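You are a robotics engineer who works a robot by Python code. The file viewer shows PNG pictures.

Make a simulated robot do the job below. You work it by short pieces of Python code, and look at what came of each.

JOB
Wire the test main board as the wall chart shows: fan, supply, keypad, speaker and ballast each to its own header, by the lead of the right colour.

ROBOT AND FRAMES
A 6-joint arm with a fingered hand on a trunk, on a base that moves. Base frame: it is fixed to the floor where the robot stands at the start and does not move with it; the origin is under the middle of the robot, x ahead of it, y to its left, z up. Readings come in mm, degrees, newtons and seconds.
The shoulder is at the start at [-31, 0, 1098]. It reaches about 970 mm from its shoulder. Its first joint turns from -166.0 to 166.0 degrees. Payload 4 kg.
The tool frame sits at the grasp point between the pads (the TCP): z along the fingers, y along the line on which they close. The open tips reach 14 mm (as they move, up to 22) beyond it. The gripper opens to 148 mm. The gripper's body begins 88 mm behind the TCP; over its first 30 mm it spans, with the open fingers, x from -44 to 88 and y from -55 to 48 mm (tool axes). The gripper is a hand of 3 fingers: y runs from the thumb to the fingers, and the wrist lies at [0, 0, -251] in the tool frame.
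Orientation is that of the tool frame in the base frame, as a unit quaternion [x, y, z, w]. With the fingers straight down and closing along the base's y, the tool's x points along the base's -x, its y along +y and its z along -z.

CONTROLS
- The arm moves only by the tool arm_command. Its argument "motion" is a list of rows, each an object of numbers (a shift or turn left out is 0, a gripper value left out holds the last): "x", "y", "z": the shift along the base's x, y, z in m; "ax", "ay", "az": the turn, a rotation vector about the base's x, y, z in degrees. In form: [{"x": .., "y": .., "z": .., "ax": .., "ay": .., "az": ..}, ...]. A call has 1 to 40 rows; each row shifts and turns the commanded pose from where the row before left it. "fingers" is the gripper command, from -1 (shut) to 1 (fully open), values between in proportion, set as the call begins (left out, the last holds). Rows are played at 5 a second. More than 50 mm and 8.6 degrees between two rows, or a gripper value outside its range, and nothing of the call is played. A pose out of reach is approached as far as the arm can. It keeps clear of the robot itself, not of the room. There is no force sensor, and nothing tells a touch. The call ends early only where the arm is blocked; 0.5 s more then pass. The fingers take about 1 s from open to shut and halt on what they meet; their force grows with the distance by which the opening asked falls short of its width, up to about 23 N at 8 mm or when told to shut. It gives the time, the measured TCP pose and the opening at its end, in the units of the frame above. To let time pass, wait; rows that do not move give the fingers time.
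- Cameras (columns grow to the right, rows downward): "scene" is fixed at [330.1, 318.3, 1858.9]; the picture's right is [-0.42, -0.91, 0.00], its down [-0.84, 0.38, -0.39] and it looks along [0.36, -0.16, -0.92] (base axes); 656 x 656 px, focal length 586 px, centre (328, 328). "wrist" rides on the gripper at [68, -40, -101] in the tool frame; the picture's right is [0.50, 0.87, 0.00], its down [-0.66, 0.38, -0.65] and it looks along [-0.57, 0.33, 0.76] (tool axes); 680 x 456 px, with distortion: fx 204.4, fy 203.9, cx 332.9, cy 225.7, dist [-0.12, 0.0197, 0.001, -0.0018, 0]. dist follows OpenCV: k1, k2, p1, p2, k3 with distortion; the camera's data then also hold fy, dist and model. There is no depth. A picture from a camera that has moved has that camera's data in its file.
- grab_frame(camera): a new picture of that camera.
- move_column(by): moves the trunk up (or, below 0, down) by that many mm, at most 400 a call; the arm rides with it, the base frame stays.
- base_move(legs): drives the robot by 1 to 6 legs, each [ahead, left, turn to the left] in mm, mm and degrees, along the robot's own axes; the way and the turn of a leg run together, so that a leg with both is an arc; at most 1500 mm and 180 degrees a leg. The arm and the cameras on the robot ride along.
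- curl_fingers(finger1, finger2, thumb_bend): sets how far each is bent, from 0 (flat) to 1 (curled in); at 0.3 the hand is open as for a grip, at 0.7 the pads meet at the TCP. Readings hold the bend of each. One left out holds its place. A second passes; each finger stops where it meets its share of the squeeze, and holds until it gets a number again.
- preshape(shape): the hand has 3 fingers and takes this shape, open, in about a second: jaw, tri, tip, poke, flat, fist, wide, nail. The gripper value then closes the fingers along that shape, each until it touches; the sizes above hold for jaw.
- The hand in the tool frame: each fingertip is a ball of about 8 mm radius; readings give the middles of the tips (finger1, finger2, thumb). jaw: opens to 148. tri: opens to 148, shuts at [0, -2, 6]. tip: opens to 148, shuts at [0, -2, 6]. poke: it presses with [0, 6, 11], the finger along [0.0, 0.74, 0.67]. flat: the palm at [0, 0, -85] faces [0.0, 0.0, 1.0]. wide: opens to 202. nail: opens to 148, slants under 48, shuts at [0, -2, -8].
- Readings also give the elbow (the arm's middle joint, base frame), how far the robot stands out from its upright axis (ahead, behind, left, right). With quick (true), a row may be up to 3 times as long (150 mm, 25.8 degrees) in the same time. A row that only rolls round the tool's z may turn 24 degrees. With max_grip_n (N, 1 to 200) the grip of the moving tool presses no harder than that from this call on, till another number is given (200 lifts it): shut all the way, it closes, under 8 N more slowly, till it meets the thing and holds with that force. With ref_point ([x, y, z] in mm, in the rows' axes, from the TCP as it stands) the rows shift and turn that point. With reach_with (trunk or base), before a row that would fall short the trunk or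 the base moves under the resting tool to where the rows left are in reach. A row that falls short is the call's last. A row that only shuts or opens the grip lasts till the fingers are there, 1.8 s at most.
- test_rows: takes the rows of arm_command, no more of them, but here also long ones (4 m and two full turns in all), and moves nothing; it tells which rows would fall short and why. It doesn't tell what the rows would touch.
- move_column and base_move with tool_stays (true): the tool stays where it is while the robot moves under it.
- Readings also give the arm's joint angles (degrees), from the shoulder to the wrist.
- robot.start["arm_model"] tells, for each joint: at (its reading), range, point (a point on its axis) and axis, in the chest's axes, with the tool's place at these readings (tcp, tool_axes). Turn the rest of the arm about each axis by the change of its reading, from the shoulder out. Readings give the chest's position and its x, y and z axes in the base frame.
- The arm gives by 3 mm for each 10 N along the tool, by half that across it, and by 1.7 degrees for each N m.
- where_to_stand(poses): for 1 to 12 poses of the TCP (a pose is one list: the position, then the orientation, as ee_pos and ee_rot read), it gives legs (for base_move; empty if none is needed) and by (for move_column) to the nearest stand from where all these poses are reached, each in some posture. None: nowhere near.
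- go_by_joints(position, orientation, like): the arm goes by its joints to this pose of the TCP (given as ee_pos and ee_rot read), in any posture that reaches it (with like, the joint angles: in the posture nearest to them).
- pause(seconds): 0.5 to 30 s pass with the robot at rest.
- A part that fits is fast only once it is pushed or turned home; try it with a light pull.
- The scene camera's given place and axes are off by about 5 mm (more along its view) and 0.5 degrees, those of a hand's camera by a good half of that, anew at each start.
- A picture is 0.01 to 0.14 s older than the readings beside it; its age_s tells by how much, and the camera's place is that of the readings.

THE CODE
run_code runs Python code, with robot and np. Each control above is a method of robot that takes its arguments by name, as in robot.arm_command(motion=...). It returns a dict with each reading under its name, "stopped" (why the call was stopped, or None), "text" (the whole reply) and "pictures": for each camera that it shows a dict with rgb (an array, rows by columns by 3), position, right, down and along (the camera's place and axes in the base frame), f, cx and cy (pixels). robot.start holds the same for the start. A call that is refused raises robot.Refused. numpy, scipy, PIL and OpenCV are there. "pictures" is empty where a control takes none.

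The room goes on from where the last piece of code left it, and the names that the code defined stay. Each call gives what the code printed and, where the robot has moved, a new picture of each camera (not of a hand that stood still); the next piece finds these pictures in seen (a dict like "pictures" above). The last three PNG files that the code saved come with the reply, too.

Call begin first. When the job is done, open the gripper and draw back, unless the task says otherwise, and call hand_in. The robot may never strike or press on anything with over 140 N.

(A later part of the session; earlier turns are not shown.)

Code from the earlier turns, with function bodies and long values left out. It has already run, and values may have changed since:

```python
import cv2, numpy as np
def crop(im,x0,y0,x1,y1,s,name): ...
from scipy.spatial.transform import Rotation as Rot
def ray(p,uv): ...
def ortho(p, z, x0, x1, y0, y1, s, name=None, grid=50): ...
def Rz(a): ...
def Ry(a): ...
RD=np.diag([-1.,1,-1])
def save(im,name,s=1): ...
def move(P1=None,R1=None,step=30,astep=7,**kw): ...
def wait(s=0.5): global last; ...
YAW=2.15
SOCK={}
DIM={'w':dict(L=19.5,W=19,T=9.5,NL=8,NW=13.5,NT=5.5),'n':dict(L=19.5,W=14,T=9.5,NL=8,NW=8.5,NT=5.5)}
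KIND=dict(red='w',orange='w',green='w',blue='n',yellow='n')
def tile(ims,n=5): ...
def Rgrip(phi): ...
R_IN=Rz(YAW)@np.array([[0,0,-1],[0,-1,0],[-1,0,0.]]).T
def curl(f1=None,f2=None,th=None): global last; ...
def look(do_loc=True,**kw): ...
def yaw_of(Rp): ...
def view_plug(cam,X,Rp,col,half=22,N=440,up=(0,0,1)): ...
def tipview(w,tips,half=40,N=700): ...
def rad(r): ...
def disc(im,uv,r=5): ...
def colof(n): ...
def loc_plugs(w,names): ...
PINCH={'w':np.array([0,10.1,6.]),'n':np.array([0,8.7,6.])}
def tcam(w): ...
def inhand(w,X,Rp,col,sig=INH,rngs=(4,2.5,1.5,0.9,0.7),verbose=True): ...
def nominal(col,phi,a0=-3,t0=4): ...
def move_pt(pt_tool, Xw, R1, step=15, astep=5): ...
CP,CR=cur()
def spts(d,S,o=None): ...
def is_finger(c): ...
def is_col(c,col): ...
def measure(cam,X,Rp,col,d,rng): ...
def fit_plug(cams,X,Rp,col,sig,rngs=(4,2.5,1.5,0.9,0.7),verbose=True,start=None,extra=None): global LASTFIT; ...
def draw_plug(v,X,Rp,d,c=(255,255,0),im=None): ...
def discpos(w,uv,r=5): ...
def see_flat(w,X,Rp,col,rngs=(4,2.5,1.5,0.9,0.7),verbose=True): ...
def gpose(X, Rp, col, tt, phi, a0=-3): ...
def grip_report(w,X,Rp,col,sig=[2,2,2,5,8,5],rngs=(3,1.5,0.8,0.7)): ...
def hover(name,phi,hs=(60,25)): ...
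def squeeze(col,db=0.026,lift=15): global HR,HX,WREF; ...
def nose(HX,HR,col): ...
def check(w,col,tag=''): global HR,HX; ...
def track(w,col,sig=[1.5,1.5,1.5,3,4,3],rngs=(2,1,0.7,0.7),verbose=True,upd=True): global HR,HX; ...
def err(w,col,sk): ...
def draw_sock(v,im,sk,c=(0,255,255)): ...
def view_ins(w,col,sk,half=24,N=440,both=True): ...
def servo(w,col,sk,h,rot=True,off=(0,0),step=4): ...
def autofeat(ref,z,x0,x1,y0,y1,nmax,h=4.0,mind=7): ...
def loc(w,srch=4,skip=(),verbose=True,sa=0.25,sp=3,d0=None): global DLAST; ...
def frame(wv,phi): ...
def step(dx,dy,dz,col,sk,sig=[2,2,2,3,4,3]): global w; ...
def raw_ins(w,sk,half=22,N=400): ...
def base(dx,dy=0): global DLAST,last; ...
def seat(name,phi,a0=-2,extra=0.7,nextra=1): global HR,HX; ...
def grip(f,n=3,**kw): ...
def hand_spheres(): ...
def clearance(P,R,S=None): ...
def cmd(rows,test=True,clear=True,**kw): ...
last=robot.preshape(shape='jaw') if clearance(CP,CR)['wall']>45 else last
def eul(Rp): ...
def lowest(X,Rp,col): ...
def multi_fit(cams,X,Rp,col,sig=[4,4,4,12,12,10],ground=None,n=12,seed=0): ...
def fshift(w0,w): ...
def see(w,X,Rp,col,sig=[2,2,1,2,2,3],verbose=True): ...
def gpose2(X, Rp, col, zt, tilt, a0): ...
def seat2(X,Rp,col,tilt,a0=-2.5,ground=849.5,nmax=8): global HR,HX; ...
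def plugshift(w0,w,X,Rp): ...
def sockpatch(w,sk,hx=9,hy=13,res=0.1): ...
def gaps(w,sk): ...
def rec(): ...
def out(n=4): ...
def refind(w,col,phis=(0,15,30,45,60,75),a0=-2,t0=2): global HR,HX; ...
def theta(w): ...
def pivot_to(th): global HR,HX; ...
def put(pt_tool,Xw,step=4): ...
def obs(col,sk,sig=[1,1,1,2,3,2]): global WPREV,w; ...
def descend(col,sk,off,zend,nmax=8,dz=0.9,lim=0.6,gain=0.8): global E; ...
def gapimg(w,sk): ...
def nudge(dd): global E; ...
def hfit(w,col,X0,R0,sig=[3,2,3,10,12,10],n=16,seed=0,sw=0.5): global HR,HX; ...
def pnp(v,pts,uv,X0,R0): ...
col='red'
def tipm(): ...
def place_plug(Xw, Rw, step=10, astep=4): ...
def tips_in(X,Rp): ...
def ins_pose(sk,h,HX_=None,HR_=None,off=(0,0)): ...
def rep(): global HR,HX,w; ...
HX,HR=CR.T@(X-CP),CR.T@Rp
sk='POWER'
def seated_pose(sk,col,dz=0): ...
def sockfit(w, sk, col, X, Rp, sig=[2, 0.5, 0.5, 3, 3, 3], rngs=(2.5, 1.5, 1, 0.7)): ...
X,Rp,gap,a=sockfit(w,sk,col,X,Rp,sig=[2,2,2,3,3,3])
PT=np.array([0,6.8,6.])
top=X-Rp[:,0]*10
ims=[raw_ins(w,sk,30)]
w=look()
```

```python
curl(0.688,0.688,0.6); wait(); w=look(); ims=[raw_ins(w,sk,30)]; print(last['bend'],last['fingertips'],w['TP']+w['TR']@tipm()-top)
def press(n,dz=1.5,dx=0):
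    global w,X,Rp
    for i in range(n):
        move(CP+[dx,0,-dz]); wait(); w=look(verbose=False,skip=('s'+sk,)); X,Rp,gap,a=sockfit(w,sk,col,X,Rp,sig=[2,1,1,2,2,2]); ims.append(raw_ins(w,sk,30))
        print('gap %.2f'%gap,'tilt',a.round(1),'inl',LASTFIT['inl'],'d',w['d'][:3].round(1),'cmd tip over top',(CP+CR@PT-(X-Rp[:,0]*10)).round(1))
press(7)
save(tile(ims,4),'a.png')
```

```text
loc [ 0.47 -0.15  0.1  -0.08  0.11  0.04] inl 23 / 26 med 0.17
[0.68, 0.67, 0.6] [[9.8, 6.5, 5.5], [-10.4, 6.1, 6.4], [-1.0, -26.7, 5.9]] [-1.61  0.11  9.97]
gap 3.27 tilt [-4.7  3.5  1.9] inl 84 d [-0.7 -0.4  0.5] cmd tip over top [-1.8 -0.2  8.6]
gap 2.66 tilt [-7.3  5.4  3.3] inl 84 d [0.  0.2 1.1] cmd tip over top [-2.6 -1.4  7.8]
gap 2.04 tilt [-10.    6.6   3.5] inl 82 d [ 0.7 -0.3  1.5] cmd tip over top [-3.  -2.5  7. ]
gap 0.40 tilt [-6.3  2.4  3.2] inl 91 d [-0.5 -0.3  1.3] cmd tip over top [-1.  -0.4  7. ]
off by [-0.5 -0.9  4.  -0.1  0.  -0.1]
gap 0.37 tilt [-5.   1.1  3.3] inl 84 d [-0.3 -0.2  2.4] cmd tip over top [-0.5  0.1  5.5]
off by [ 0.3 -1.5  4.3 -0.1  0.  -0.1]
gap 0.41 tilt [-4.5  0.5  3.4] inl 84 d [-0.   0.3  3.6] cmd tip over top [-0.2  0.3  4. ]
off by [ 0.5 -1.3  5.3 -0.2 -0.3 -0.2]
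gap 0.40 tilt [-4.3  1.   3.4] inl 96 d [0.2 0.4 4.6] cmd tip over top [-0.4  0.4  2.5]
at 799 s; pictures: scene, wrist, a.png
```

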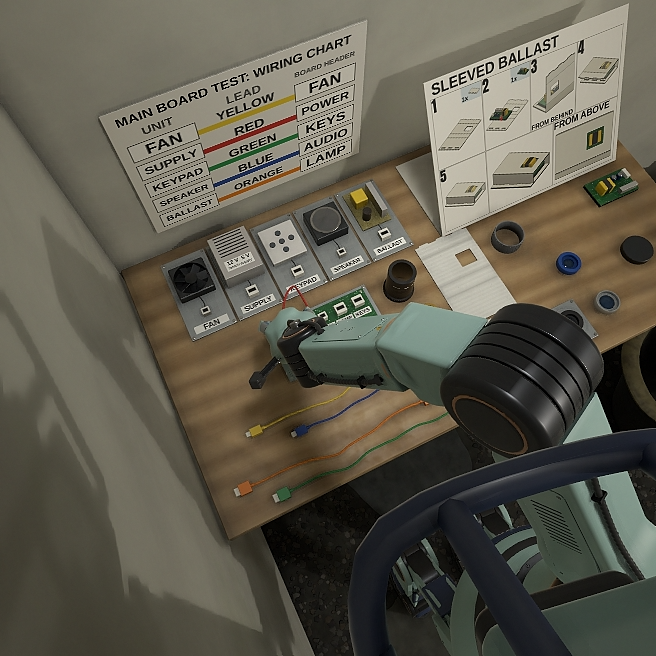

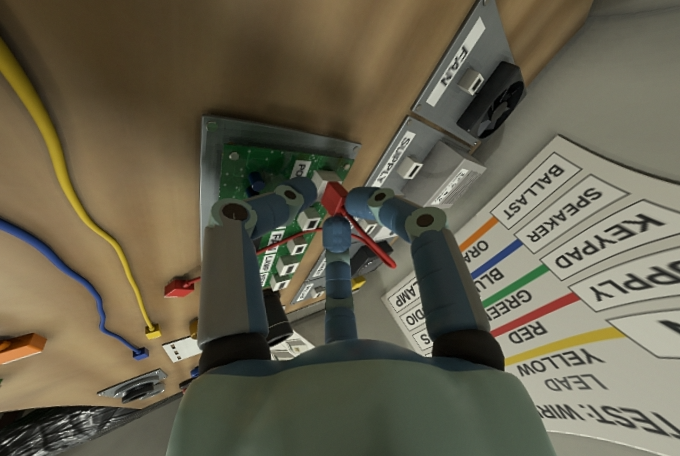

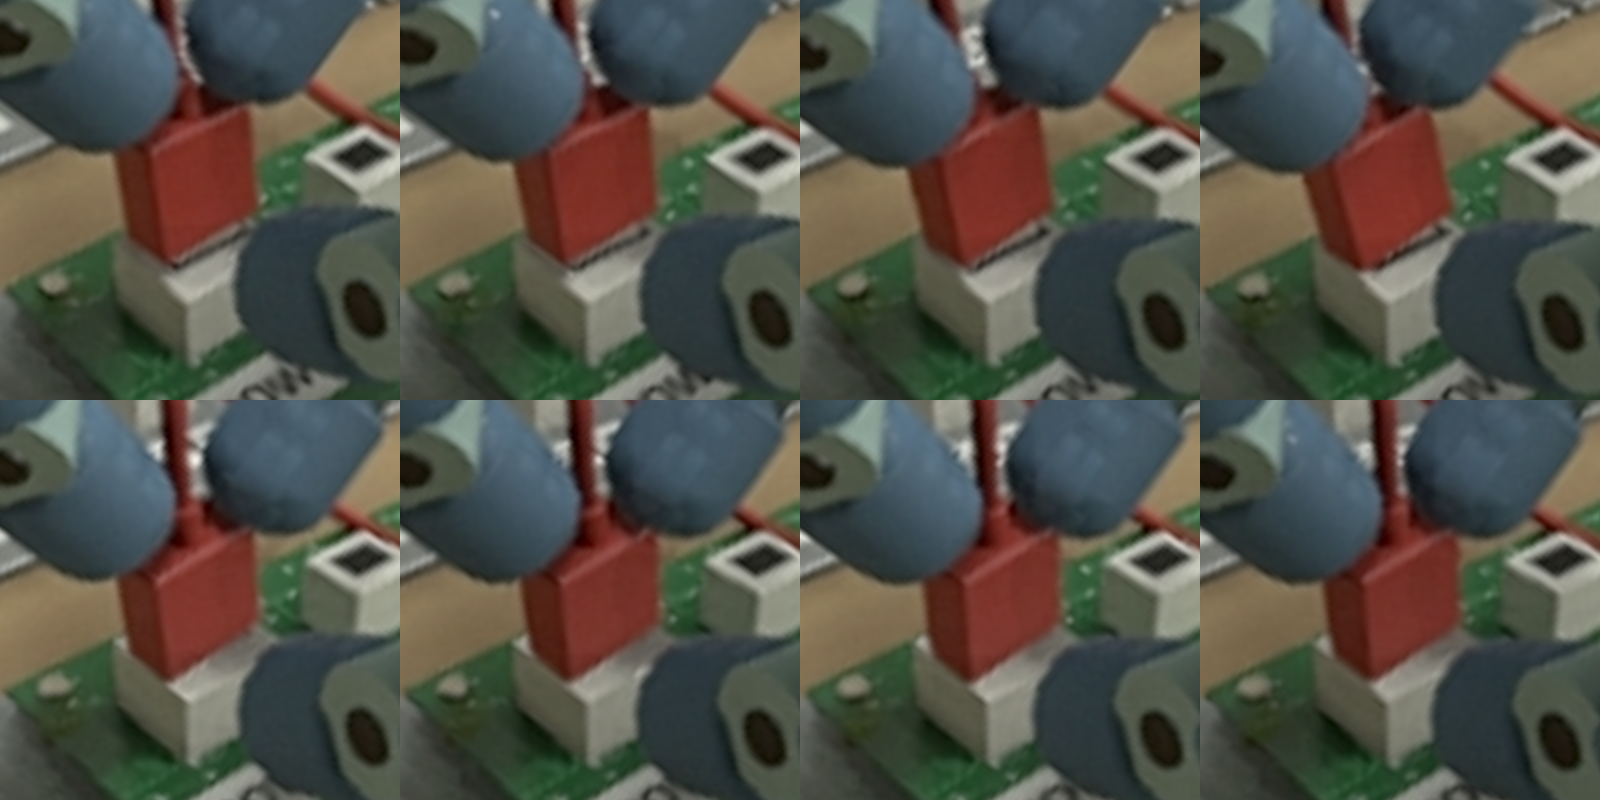

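```python
move(CP+[0,0,8],step=4); curl(0.6,0.6,0.6); wait(); w=look(); X,Rp,gap,a=sockfit(w,sk,col,X,Rp,sig=[2,1,1,3,3,3]); print('gap',gap,a); ims=[raw_ins(w,sk)]
put(PINCH['w'],X+[1,0,4]); w=look(); put(PINCH['w'],X+[1,0,4]); w=look(); X,Rp,gap,a=sockfit(w,sk,col,X,Rp,sig=[2,1,1,3,3,3]); print('gap',gap,a); ims.append(raw_ins(w,sk))
cmd([{'x':0}],test=False,max_grip_n=6); curl(0.66,0.66,0.6); wait(); print(last['bend'])
for i in range(2):
    move(CP+[0,0,1.5]); wait(); w=look(); X,Rp,gap,a=sockfit(w,sk,col,X,Rp,sig=[2,1,1,3,3,3]); print('gap',gap,a); ims.append(raw_ins(w,sk))
curl(0.6,0.6,0.6); cmd([{'x':0}],test=False,max_grip_n=200); wait(); w=look(); X,Rp,gap,a=sockfit(w,sk,col,X,Rp,sig=[2,1,1,3,3,3]); print('gap',gap,a); ims.append(raw_ins(w,sk))
save(tile(ims,5),'a.png')
```

```text
loc [-0.6  -0.43 -0.27 -0.07  0.12  0.05] inl 26 / 29 med 0.17
gap 0.3558004638056893 [-3.12 -5.16  1.95]
loc [ 0.05  0.61 -0.7  -0.09  0.12  0.13] inl 26 / 27 med 0.12
loc [ 0.82  0.98 -1.08  0.02  0.11  0.09] inl 26 / 28 med 0.15
gap 0.5188048165216053 [-3.32 -5.9   1.71]
[0.64, 0.64, 0.6]
loc [ 0.08  0.65 -2.3  -0.08  0.18  0.07] inl 32 / 35 med 0.12
gap 0.9853988796625792 [-1.63 -6.84 -0.89]
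loc [ 0.04 -0.03 -2.61 -0.09  0.16  0.07] inl 27 / 28 med 0.14
gap 1.007745809952734 [-0.05 -6.98 -1.26]
loc [-0.36 -0.21 -1.78 -0.09  0.07  0.07] inl 27 / 29 med 0.16
gap 0.8670901667635 [ 0.35 -6.72 -0.27]
at 811 s; pictures: scene, wrist, a.png
```

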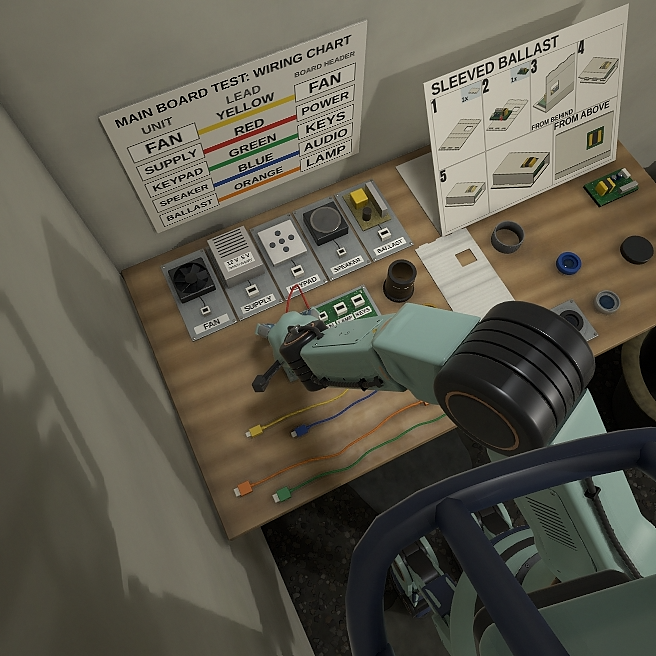

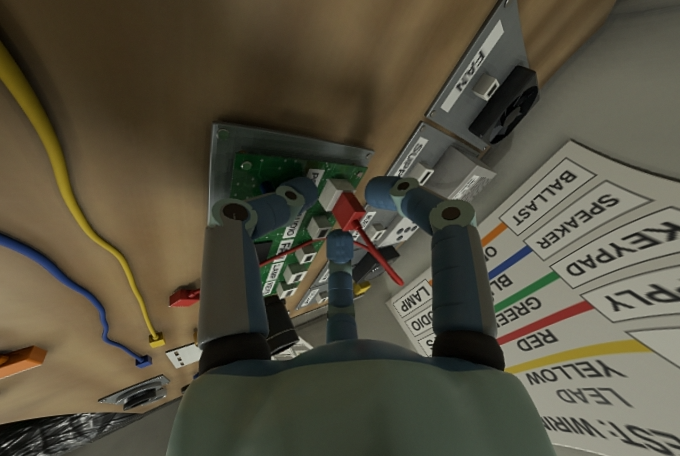

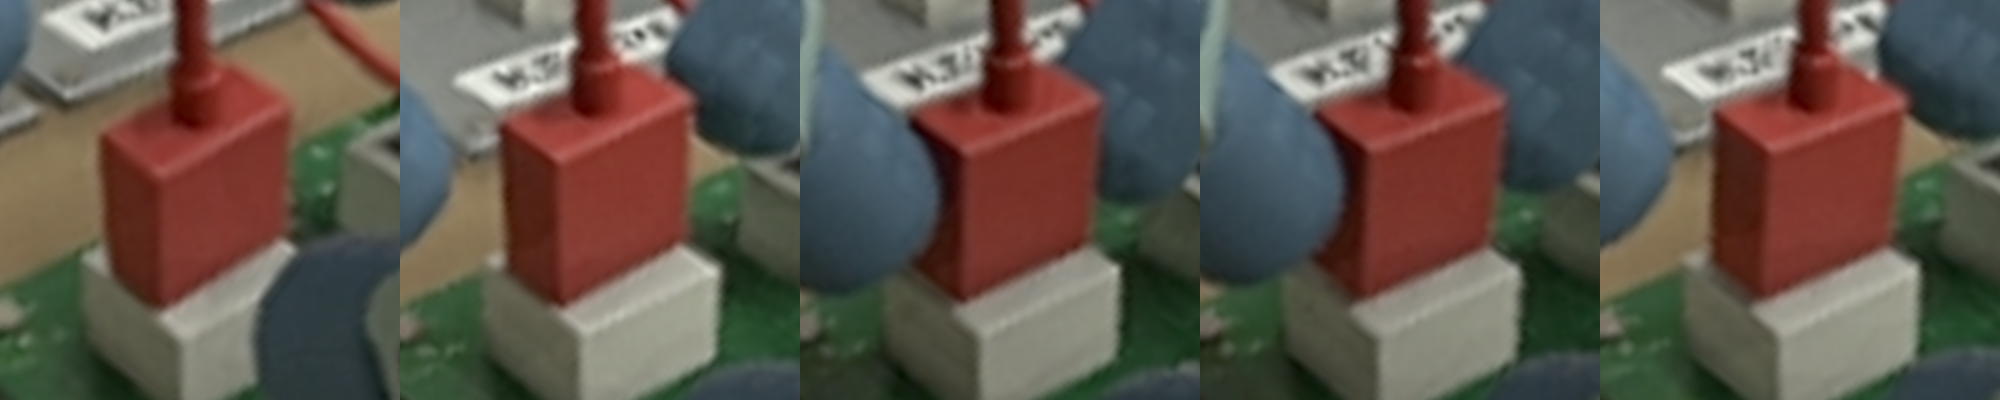

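```python
def press_home(sk,col,nmax=10,bb=0.688,dx=-0.5,dmax=3.2):
    global w,X,Rp,ims
    ims=[]; top=X-Rp[:,0]*10; top[:2]=0.5*(top[:2]+SOCK[sk][:2])
    z=(w['TP']+w['TR']@PT)[2]
    if z<top[2]+8: move(CP+[0,0,top[2]+10-z],step=5); wait(); w=look(verbose=False)
    for i in range(2): put(PT,top+[dx,0,10.0]); w=look(verbose=False)
    curl(bb,bb,0.6); wait(); w=look(verbose=False); ims.append(raw_ins(w,sk,28)); d0=w['d'][2]
    print(last['bend'],last['fingertips'][:2],(w['TP']+w['TR']@tipm()-top).round(1))
    for i in range(nmax):
        move(CP+[0,0,-1.5]); wait(); w=look(verbose=False,skip=('s'+sk,)); X,Rp,gap,a=sockfit(w,sk,col,X,Rp,sig=[2,1,1,3,3,3]); ims.append(raw_ins(w,sk,28))
        print('gap %.2f'%gap,'tilt',a.round(1),'inl',LASTFIT['inl'],'d',w['d'][:3].round(1))
        if w['d'][2]-d0>dmax: break
    move(CP+[0,0,7],step=4); curl(0.6,0.6,0.6); wait(); w=look(verbose=False); X,Rp,gap,a=sockfit(w,sk,col,X,Rp,sig=[2,1,1,3,3,3]); ims.append(raw_ins(w,sk,28)); print('released: gap %.2f'%gap,a.round(1))
    save(tile(ims,4),'a.png')
press_home(sk,col)
move(CP+[-50,0,40],step=10); move(np.array([600,200,1000.]),Rz(-120)@RD,step=20,astep=5); wait(); w=look(); print(last['joint angles'])
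ortho(w['cam'],860,450,900,-120,400,2,'b.png')
```

```text
[0.68, 0.68, 0.6] [[10.7, 6.1, 6.2], [-9.9, 6.1, 5.7]] [-0.7  0.5  9.7]
gap 0.72 tilt [-1.6 -5.9  1.7] inl 86 d [ 0.2  0.4 -0.9]
gap 0.59 tilt [-3.8 -4.1  2.4] inl 85 d [0.7 0.8 0.1]
gap 0.26 tilt [-2.   0.1  3.8] inl 82 d [-0.1  0.2  0.8]
gap -0.02 tilt [-1.6  0.8  3.2] inl 83 d [-0.2  0.2  1.9]
released: gap 0.40 [-1.   2.6  0.9]
loc [ 0.41  2.13  0.71 -0.01 -0.01  0.11] inl 3 / 3 med 0.10
[-23.1, 12.4, 0.0, 107.4, -4.7, 51.8, 56.0]
at 829 s; pictures: scene, wrist, a.png, b.png
```

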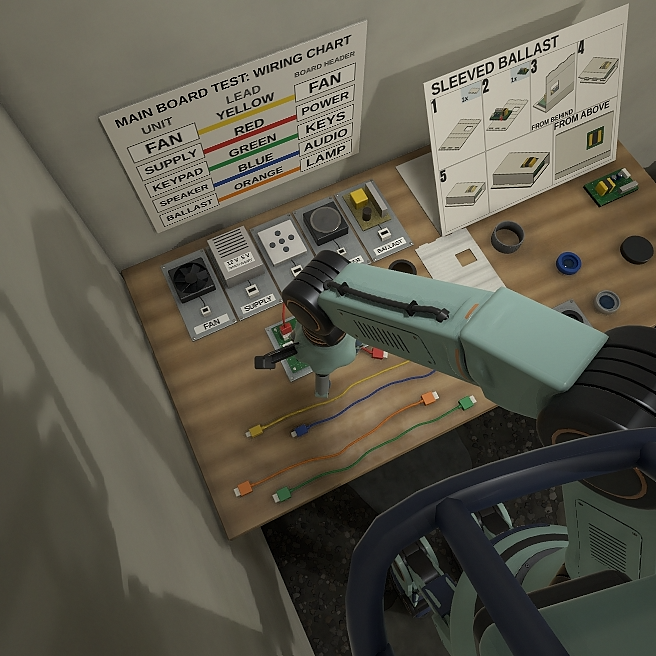

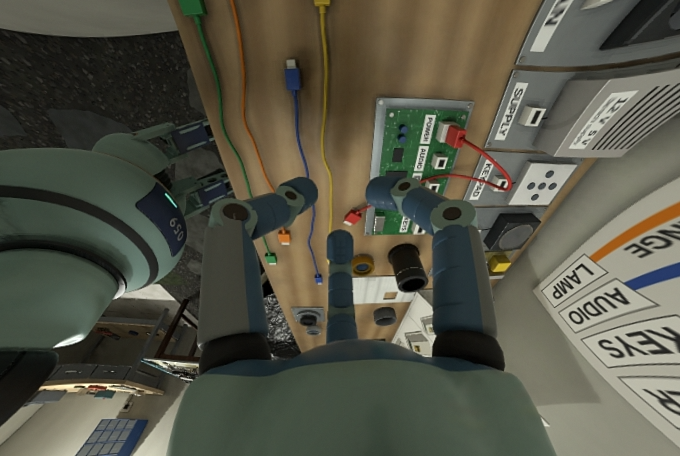

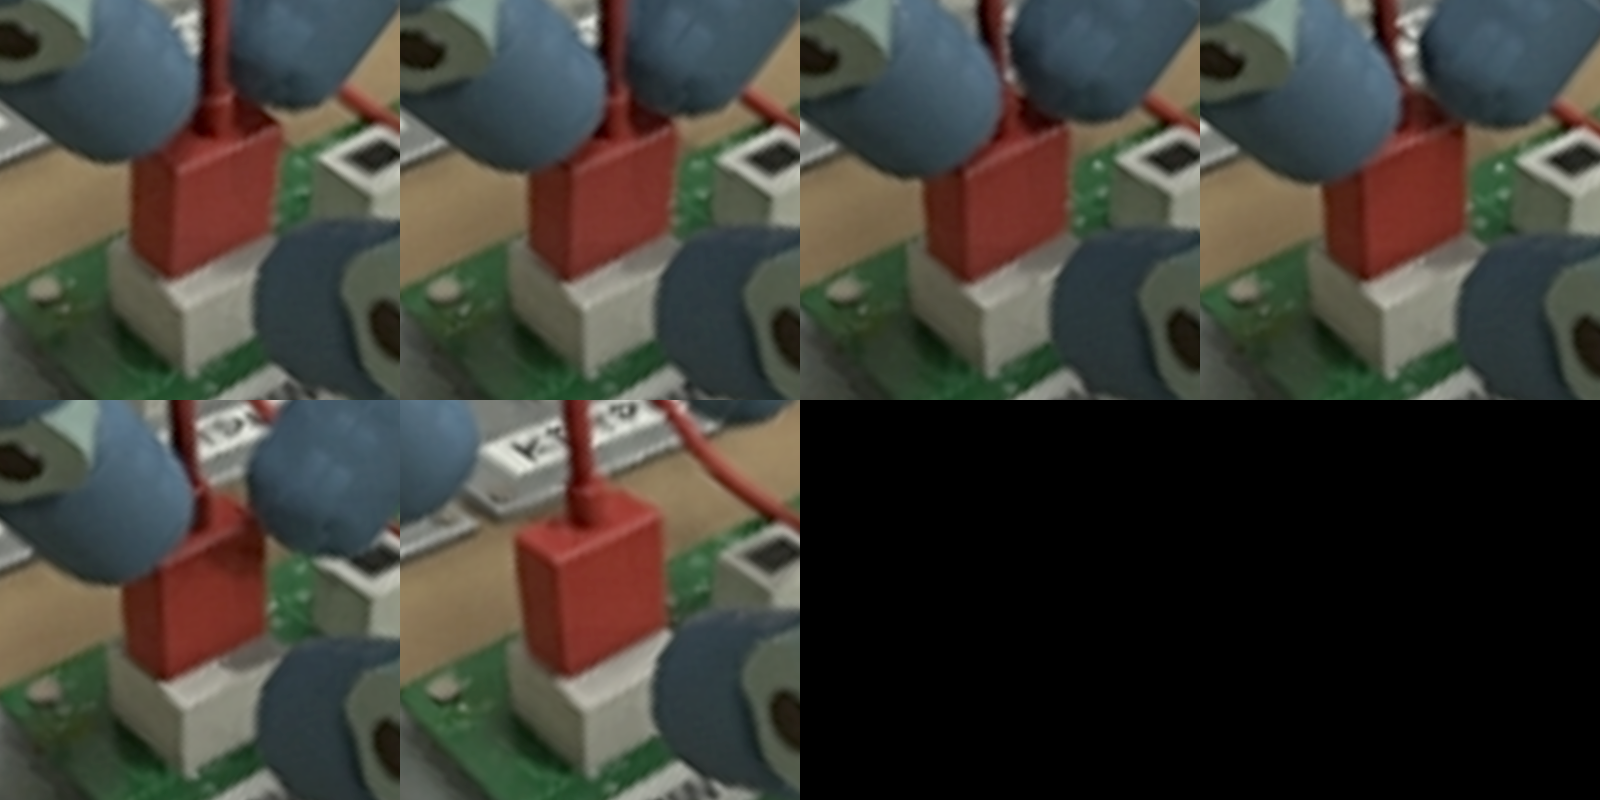

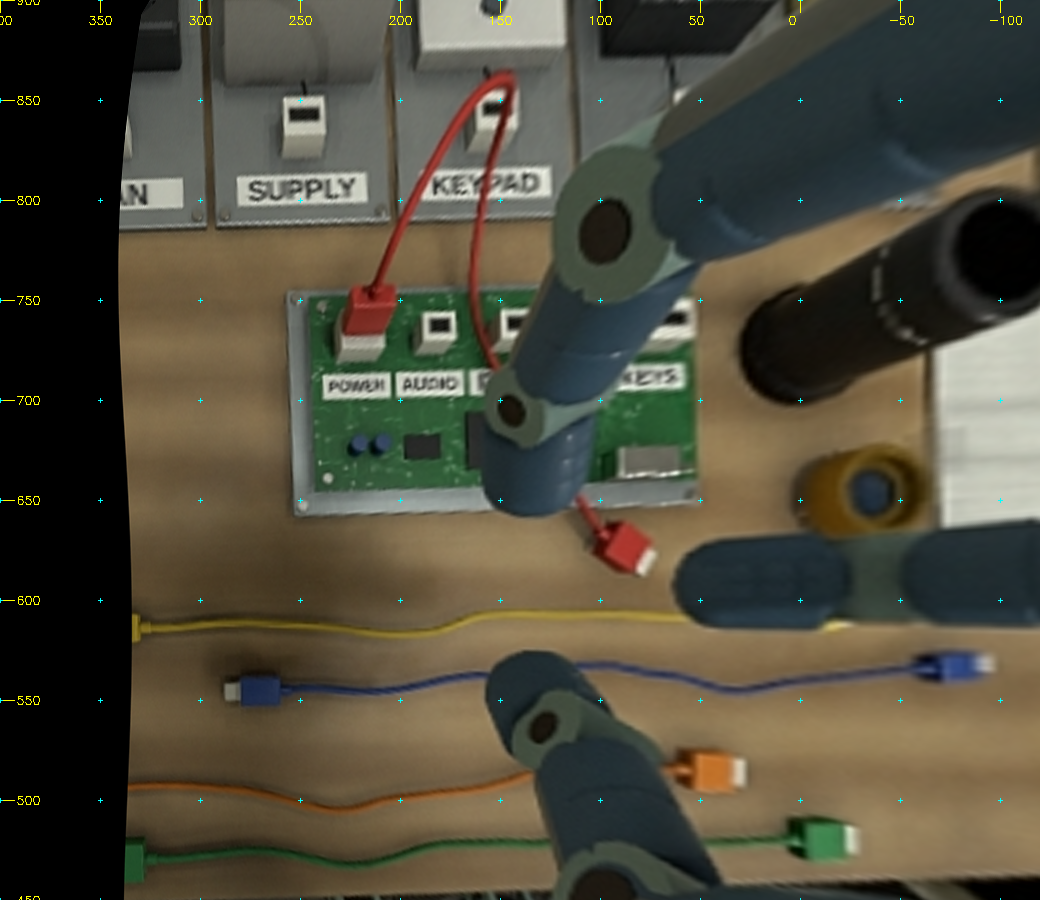

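```python
def vpose(x,y,z,yaw,tilt=0):
    Rt=Rz(yaw)@Rgrip(tilt).T; return np.array([x,y,z])-Rt@PINCH['w'],Rt
move(*vpose(600,120,950,-140,0),step=20,astep=6); move(*vpose(622,88,905,-122,10),step=15); wait(); w=look(); print(last['joint angles'])
X,Rp=multi_fit(w['cam'],np.array([626,88,857.]),Rz(-122)@Ry(8),col,sig=[5,5,3,10,10,10],ground=850.4,n=16)
save(view_plug(w['cam'],X,Rp,col,30),'a.png'); ortho(w['cam'],856,560,760,0,200,4,'b.png',grid=20)
```

```text
loc [ 2.27 -1.51 -0.04  0.06 -0.   -0.05] inl 9 / 10 med 0.11
[-10.7, 22.5, 0.0, 108.0, -11.7, 48.3, -38.3]
multi [627.1  86.  856.8] [-120.7    5.5    4.6] (105, 108) lowest 850.3
at 833 s; pictures: scene, wrist, a.png, b.png
```

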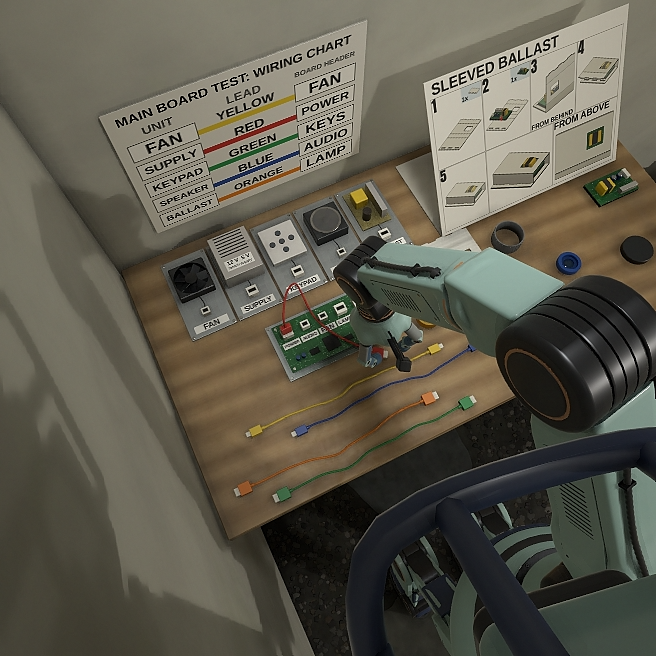

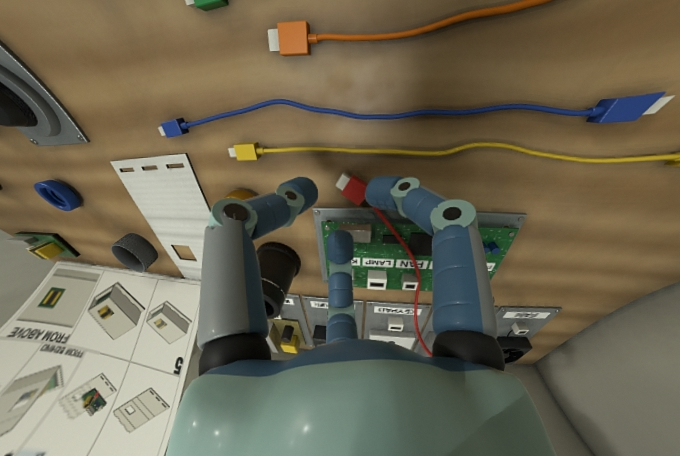

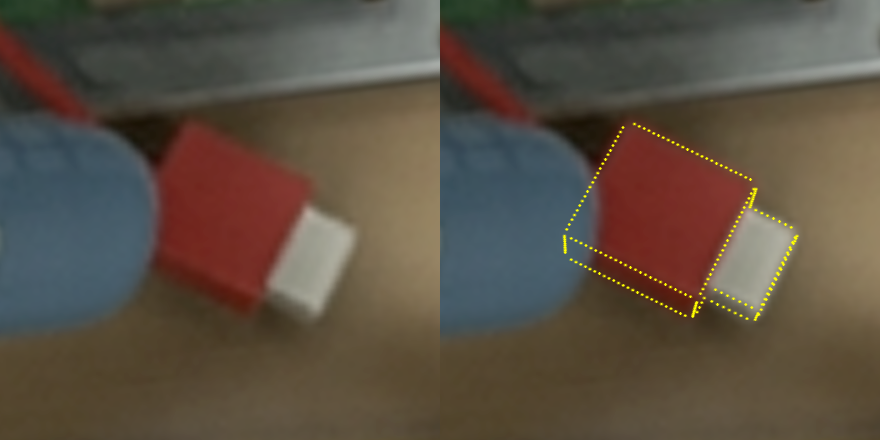

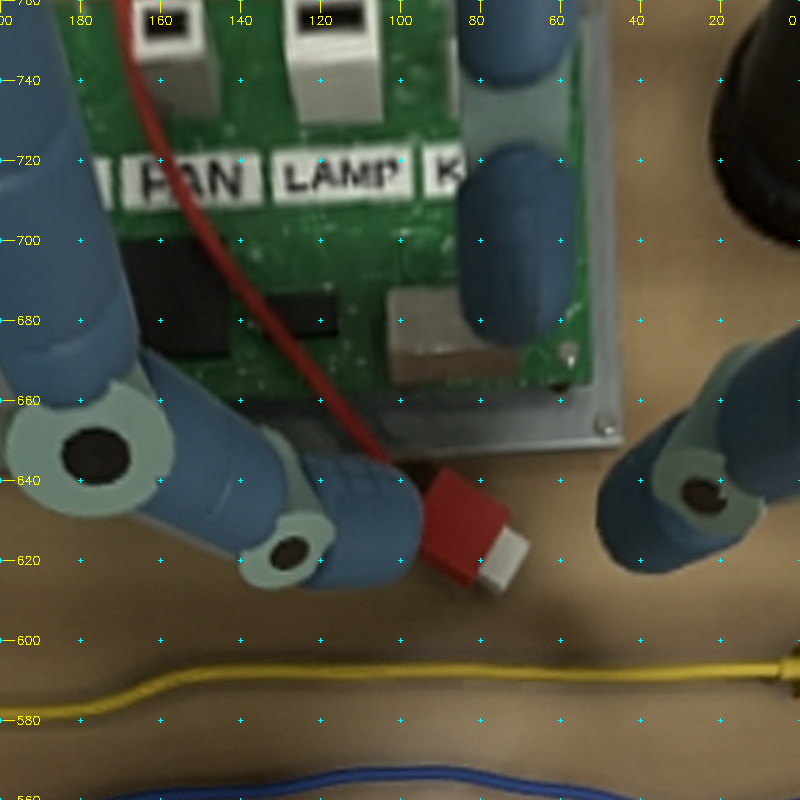

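```python
X=X-w['d'][:3]
PC=np.array([0,4.3,6.])
def npose(X,Rp,a,zt,tilt):
    Rt=Rz(yaw_of(Rp))@Rgrip(tilt).T; p=X+Rz(yaw_of(Rp))@[a,0,0]; p[2]=zt
    return p-Rt@PC,Rt
curl(0.70,0.70,0.55); print(last['fingertips'])
move(*npose(X,Rp,20,849.5+30,25),step=10,astep=5); wait(); w=look(); X,Rp=see(w,X+w['d'][:3],Rp,col,sig=[2,2,1,3,3,3]); X=X-w['d'][:3]; ims=[tipview(w,[],35,400)]
for h in (18,15,13,11.5):
    move(*npose(X,Rp,20,849.5+h,25),step=4); wait(); w=look(False); ims.append(tipview(w,[],35,400)); X2,R2=see(w,X,Rp,col,sig=[2,2,2,3,8,3])
save(tile(ims,5),'a.png')
```

```text
[[7.6, 3.5, 5.8], [-7.9, 4.2, 7.8], [-0.3, -36.1, 6.8]]
loc [ 2.82 -1.3   1.15  0.04  0.03  0.01] inl 18 / 24 med 0.22
  see [627.1  86.7 857.8] [-121.     5.6    4.6] 19 21
  see [625.1  88.7 857. ] [-120.5    6.6    4.6] 14 17
  see [625.   88.7 856.9] [-120.     5.8    4.6] 11 15
  see [625.   88.2 857.5] [-119.3    5.7    4.8] 10 13
  see [624.4  87.9 856.8] [-121.     5.7    4.6] 2 3
at 841 s; pictures: scene, wrist, a.png
```

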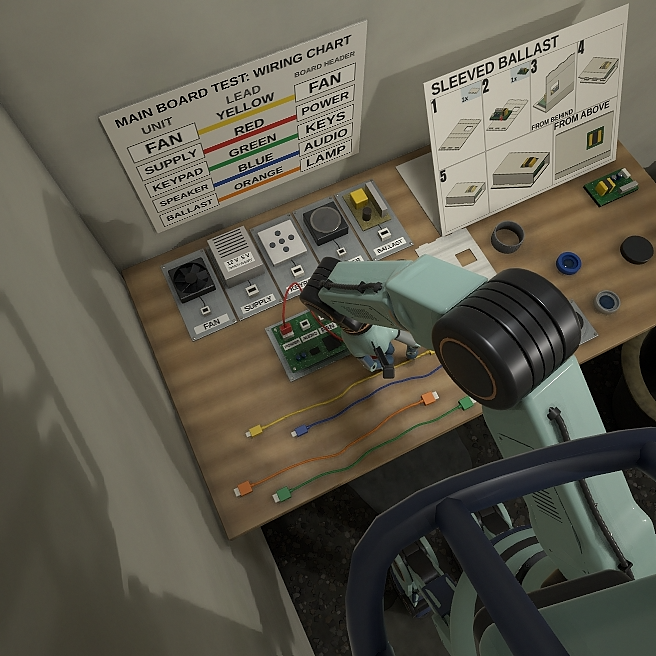

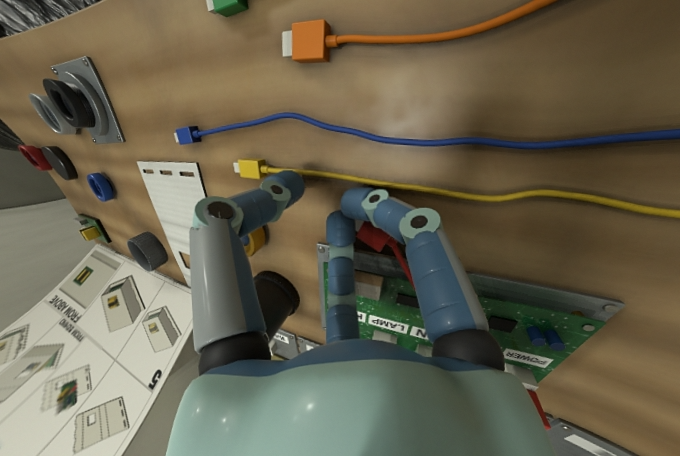

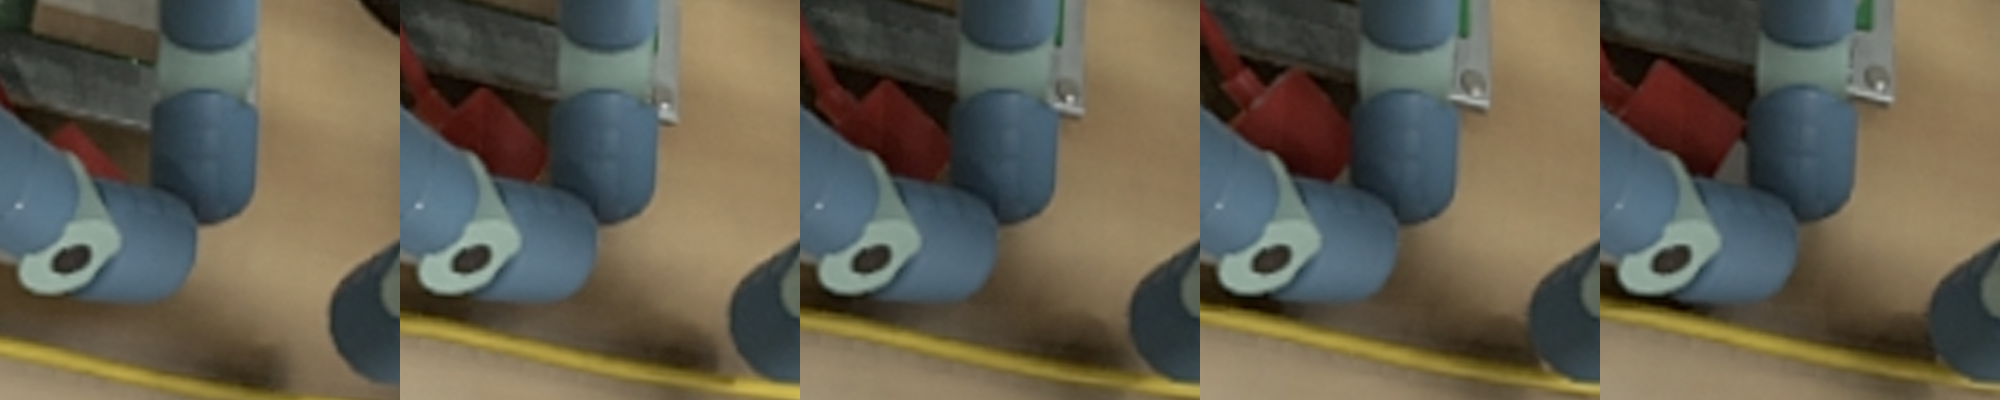

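```python
move(CP+[0,0,12],step=6); curl(0.6,0.6,0.6)
move(*gpose2(X,Rp,col,849.5+26,15,-3),step=10); wait(); w=look()
X,Rp=multi_fit(w['cam'],X+w['d'][:3]-Rp[:,0]*3,Rp,col,sig=[5,3,3,8,10,10],ground=850.4,n=12)
save(view_plug(w['cam'],X,Rp,col,30),'a.png')
```

```text
loc [ 0.38 -1.9   0.3   0.01 -0.03  0.01] inl 18 / 20 med 0.18
multi [626.6  90.3 857.3] [-110.2    8.     3.6] (83, 89) lowest 850.6
at 845 s; pictures: scene, wrist, a.png
```

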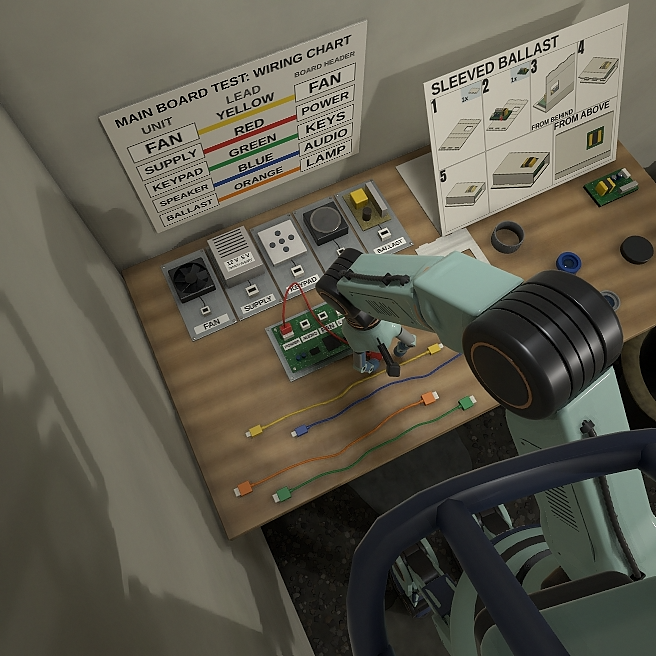

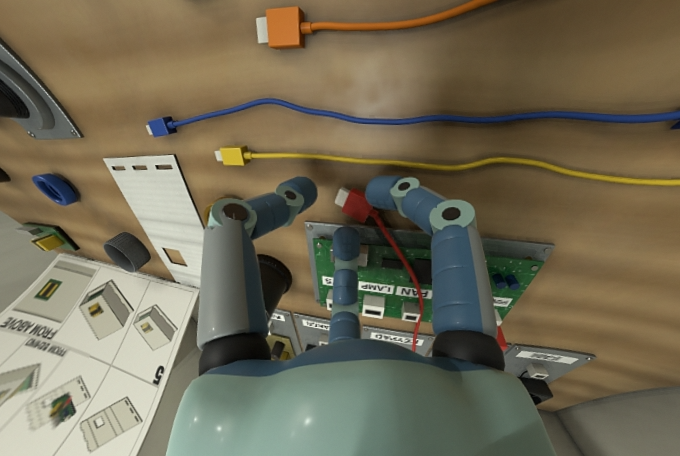

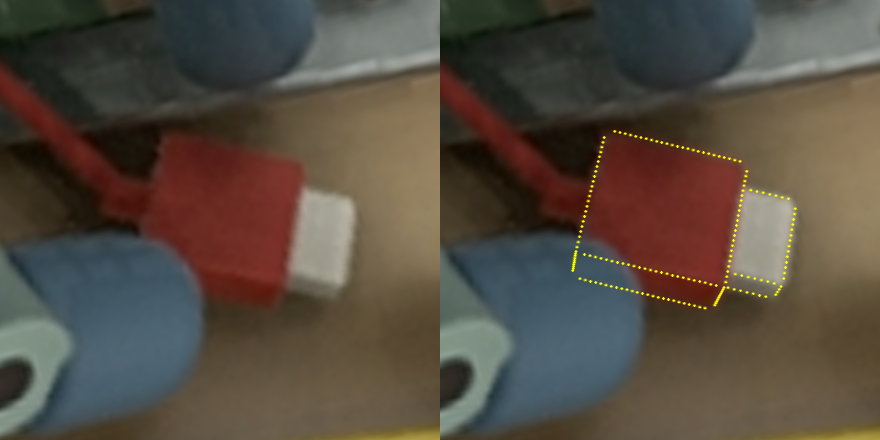

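```python
X=X-w['d'][:3]
curl(0.62,0.62,0.667); print(last['fingertips'])
ims=[]
for h in (19,14.5):
    move(*gpose2(X,Rp,col,849.5+h,8,-4),step=5); wait(); w=look(False); X,Rp=see(w,X,Rp,col,sig=[2,2,1.5,3,4,3]); ims.append(tipview(w,[],35,400))
    print(((CP+np.array(last['fingertips'])@CR.T-X)@Rz(yaw_of(Rp))).round(1).tolist())
save(tile(ims,2),'a.png')
```

```text
[[20.1, 11.7, 6.6], [-19.8, 11.0, 6.6], [-0.2, -16.0, 5.7]]
  see [626.1  92.9 855.7] [-108.8    7.7    3. ] 72 85
[[-5.4, -19.6, 12.0], [-5.7, 14.8, 13.1], [22.4, 0.0, 16.7]]
off by [-0.6  2.2  5.9  0.1 -1.   0.5]
  see [626.   93.1 854. ] [-110.     7.9    1.8] 47 68
[[-4.9, -20.1, 9.2], [-3.1, 15.9, 10.5], [22.0, 0.8, 13.9]]
at 849 s; pictures: scene, wrist, a.png
```

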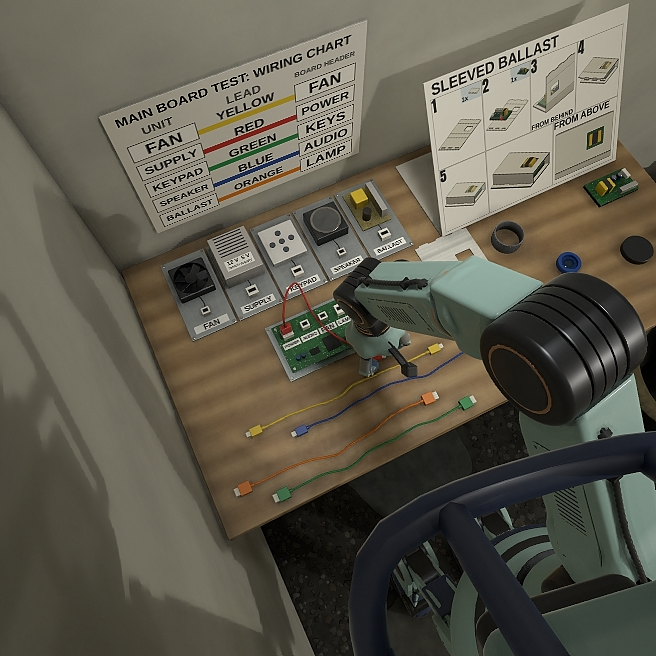

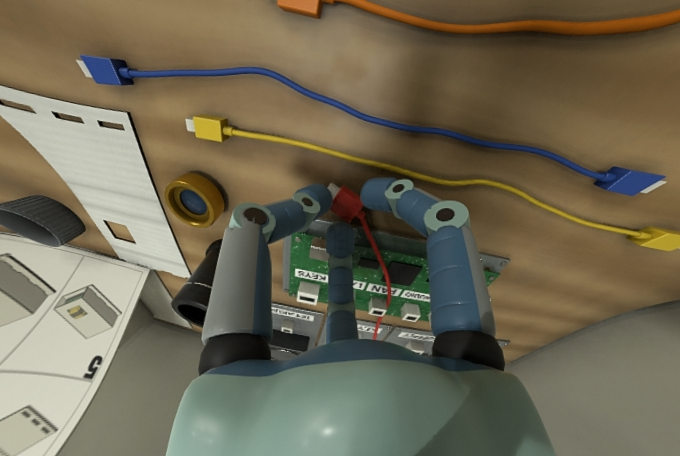

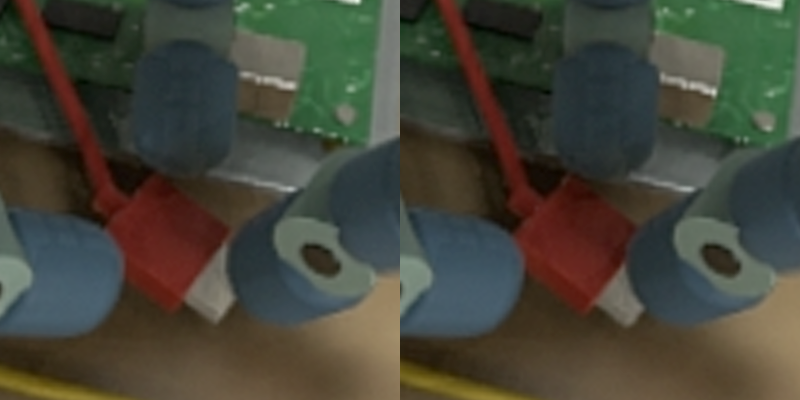

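```python
move(CP+[0,0,6]); curl(0.652,0.652,0.6); move(CP+[-1.5,0.5,-3.5]); wait(); w=look(); ims=[tipview(w,[],35,400)]
for i in range(3):
    move(CP+[-5,-1.5,-0.4]); wait(); w=look(); ims.append(tipview(w,[],35,400))
curl(0.6,0.6,0.6); move(CP+[0,0,6]); wait(); w=look()
X,Rp=multi_fit(w['cam'],np.array([612,86,856.5]),Rz(-115)@Ry(6),col,sig=[5,5,2,6,8,12],ground=850.4,n=14)
save(tile(ims,4),'a.png'); save(view_plug(w['cam'],X,Rp,col,30),'b.png')
```

```text
loc [ 1.12 -0.69  2.12 -0.12 -0.16  0.11] inl 20 / 21 med 0.09
loc [-0.05 -2.38 -0.06 -0.1   0.05  0.04] inl 15 / 18 med 0.14
off by [ 2.9 -3.   0.4 -0.  -0.   0.1]
loc [ 1.96 -2.63  0.03 -0.16  0.09  0.04] inl 20 / 22 med 0.14
loc [ 2.   -2.28  0.31 -0.11  0.03  0.07] inl 16 / 19 med 0.13
loc [ 1.71 -2.12  0.   -0.13  0.03  0.06] inl 20 / 24 med 0.14
multi [610.1  87.  856.2] [-123.6    4.9    1.7] (11, 16) lowest 850.3
at 858 s; pictures: scene, wrist, a.png, b.png
```

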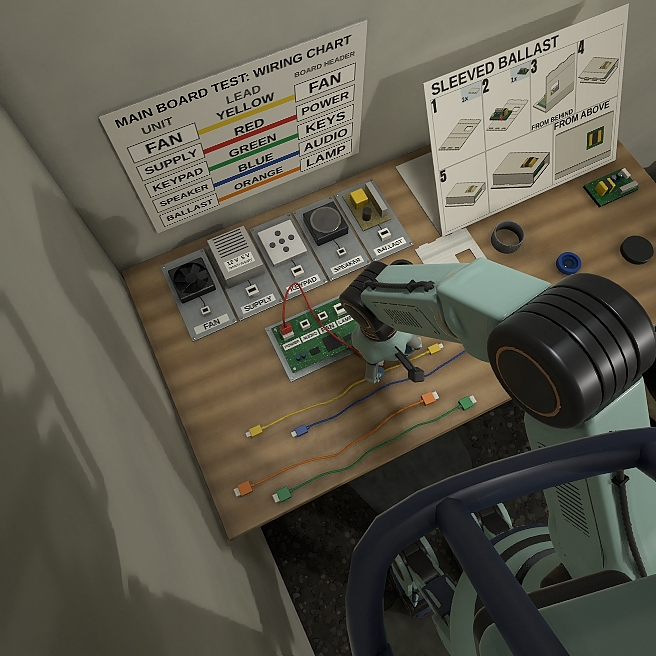

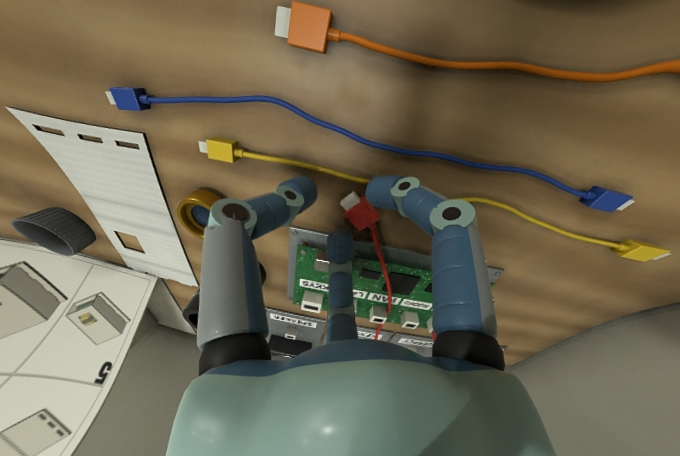

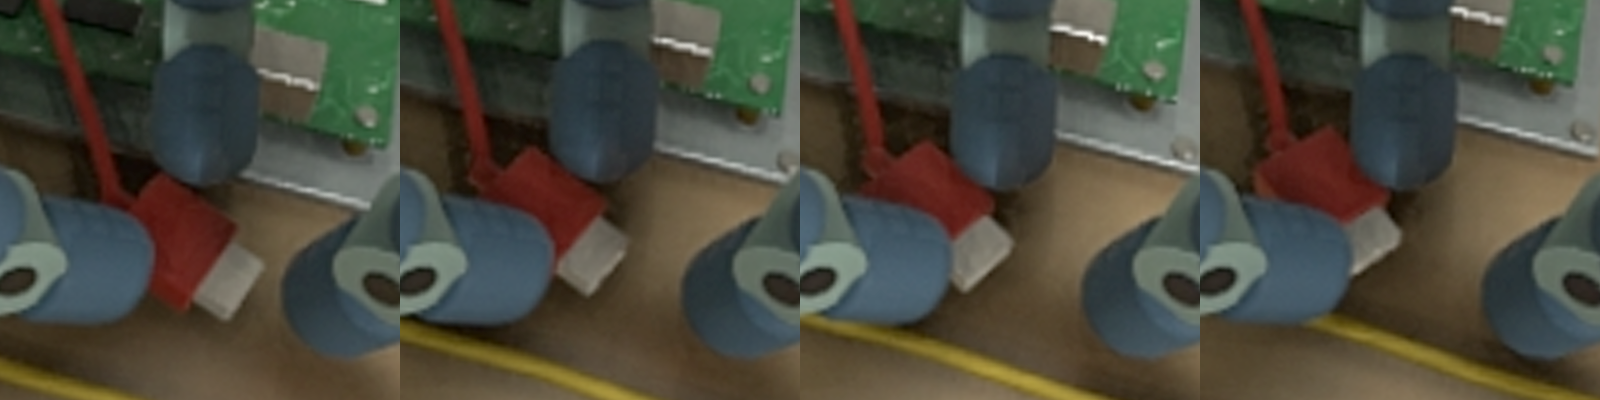

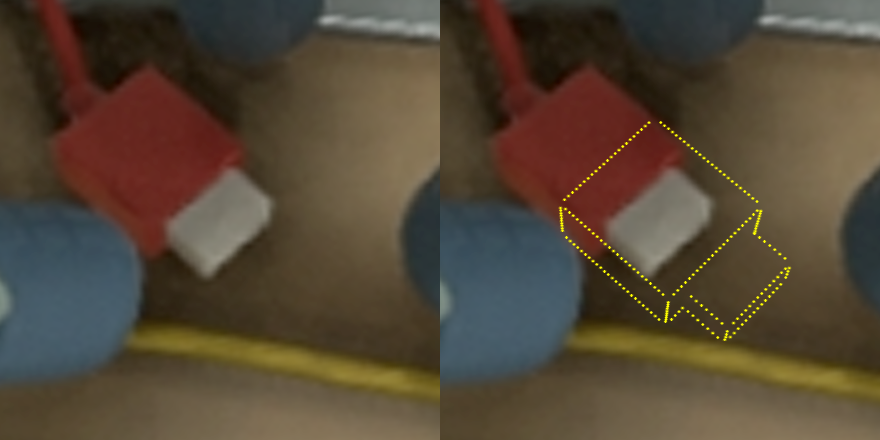

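```python
X,Rp=multi_fit(w['cam'],np.array([620,95,856.5]),Rz(-128)@Ry(4),col,sig=[4,4,2,6,8,10],ground=850.4,n=14)
save(view_plug(w['cam'],X,Rp,col,30),'b.png')
c=tcam(w)
def onplane(uv,n,off):
    d=ray(c,np.array([uv],float))[0]; o=c['position']; s=(off-o@n)/(d@n); return o+s*d
n1=np.array([-0.5,0.866,0]);u1=np.array([0.866,0.5,0])
for uv in [(404,186),(452,213),(383,178),(366,190),(380,208),(404,177),(410,205),(452,199),(430,225)]:
    for off in (-9,0):
        p=onplane(uv,n1,off); print(uv,off,'r %.1f z %.1f'%(p@u1,p[2]),end='   ')
    print()
print(w['tips'])
crop(w['rgb'],350,160,500,280,6,'a.png')
```

```text
multi [618.3  98.3 855.8] [-126.2    1.1    1.8] (50, 59) lowest 850.5
(404, 186) -9 r 42.8 z -11.4   (404, 186) 0 r 43.7 z 1.5   
(452, 213) -9 r 54.6 z -42.1   (452, 213) 0 r 57.1 z -33.5   
(383, 178) -9 r 34.4 z 5.2   (383, 178) 0 r 34.0 z 20.4   
(366, 190) -9 r 22.6 z 0.9   (366, 190) 0 r 20.6 z 15.5   
(380, 208) -9 r 27.4 z -20.6   (380, 208) 0 r 26.1 z -9.0   
(404, 177) -9 r 45.1 z -3.4   (404, 177) 0 r 46.3 z 10.6   
(410, 205) -9 r 41.2 z -27.5   (410, 205) 0 r 41.8 z -16.9   
(452, 199) -9 r 58.0 z -34.6   (452, 199) 0 r 60.9 z -24.9   
(430, 225) -9 r 44.8 z -43.9   (430, 225) 0 r 45.9 z -35.5   
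[[23.0, 13.6, 5.8], [-23.4, 14.6, 5.6], [0.0, -26.8, 5.6]]
at 858 s; pictures: b.png, a.png
```

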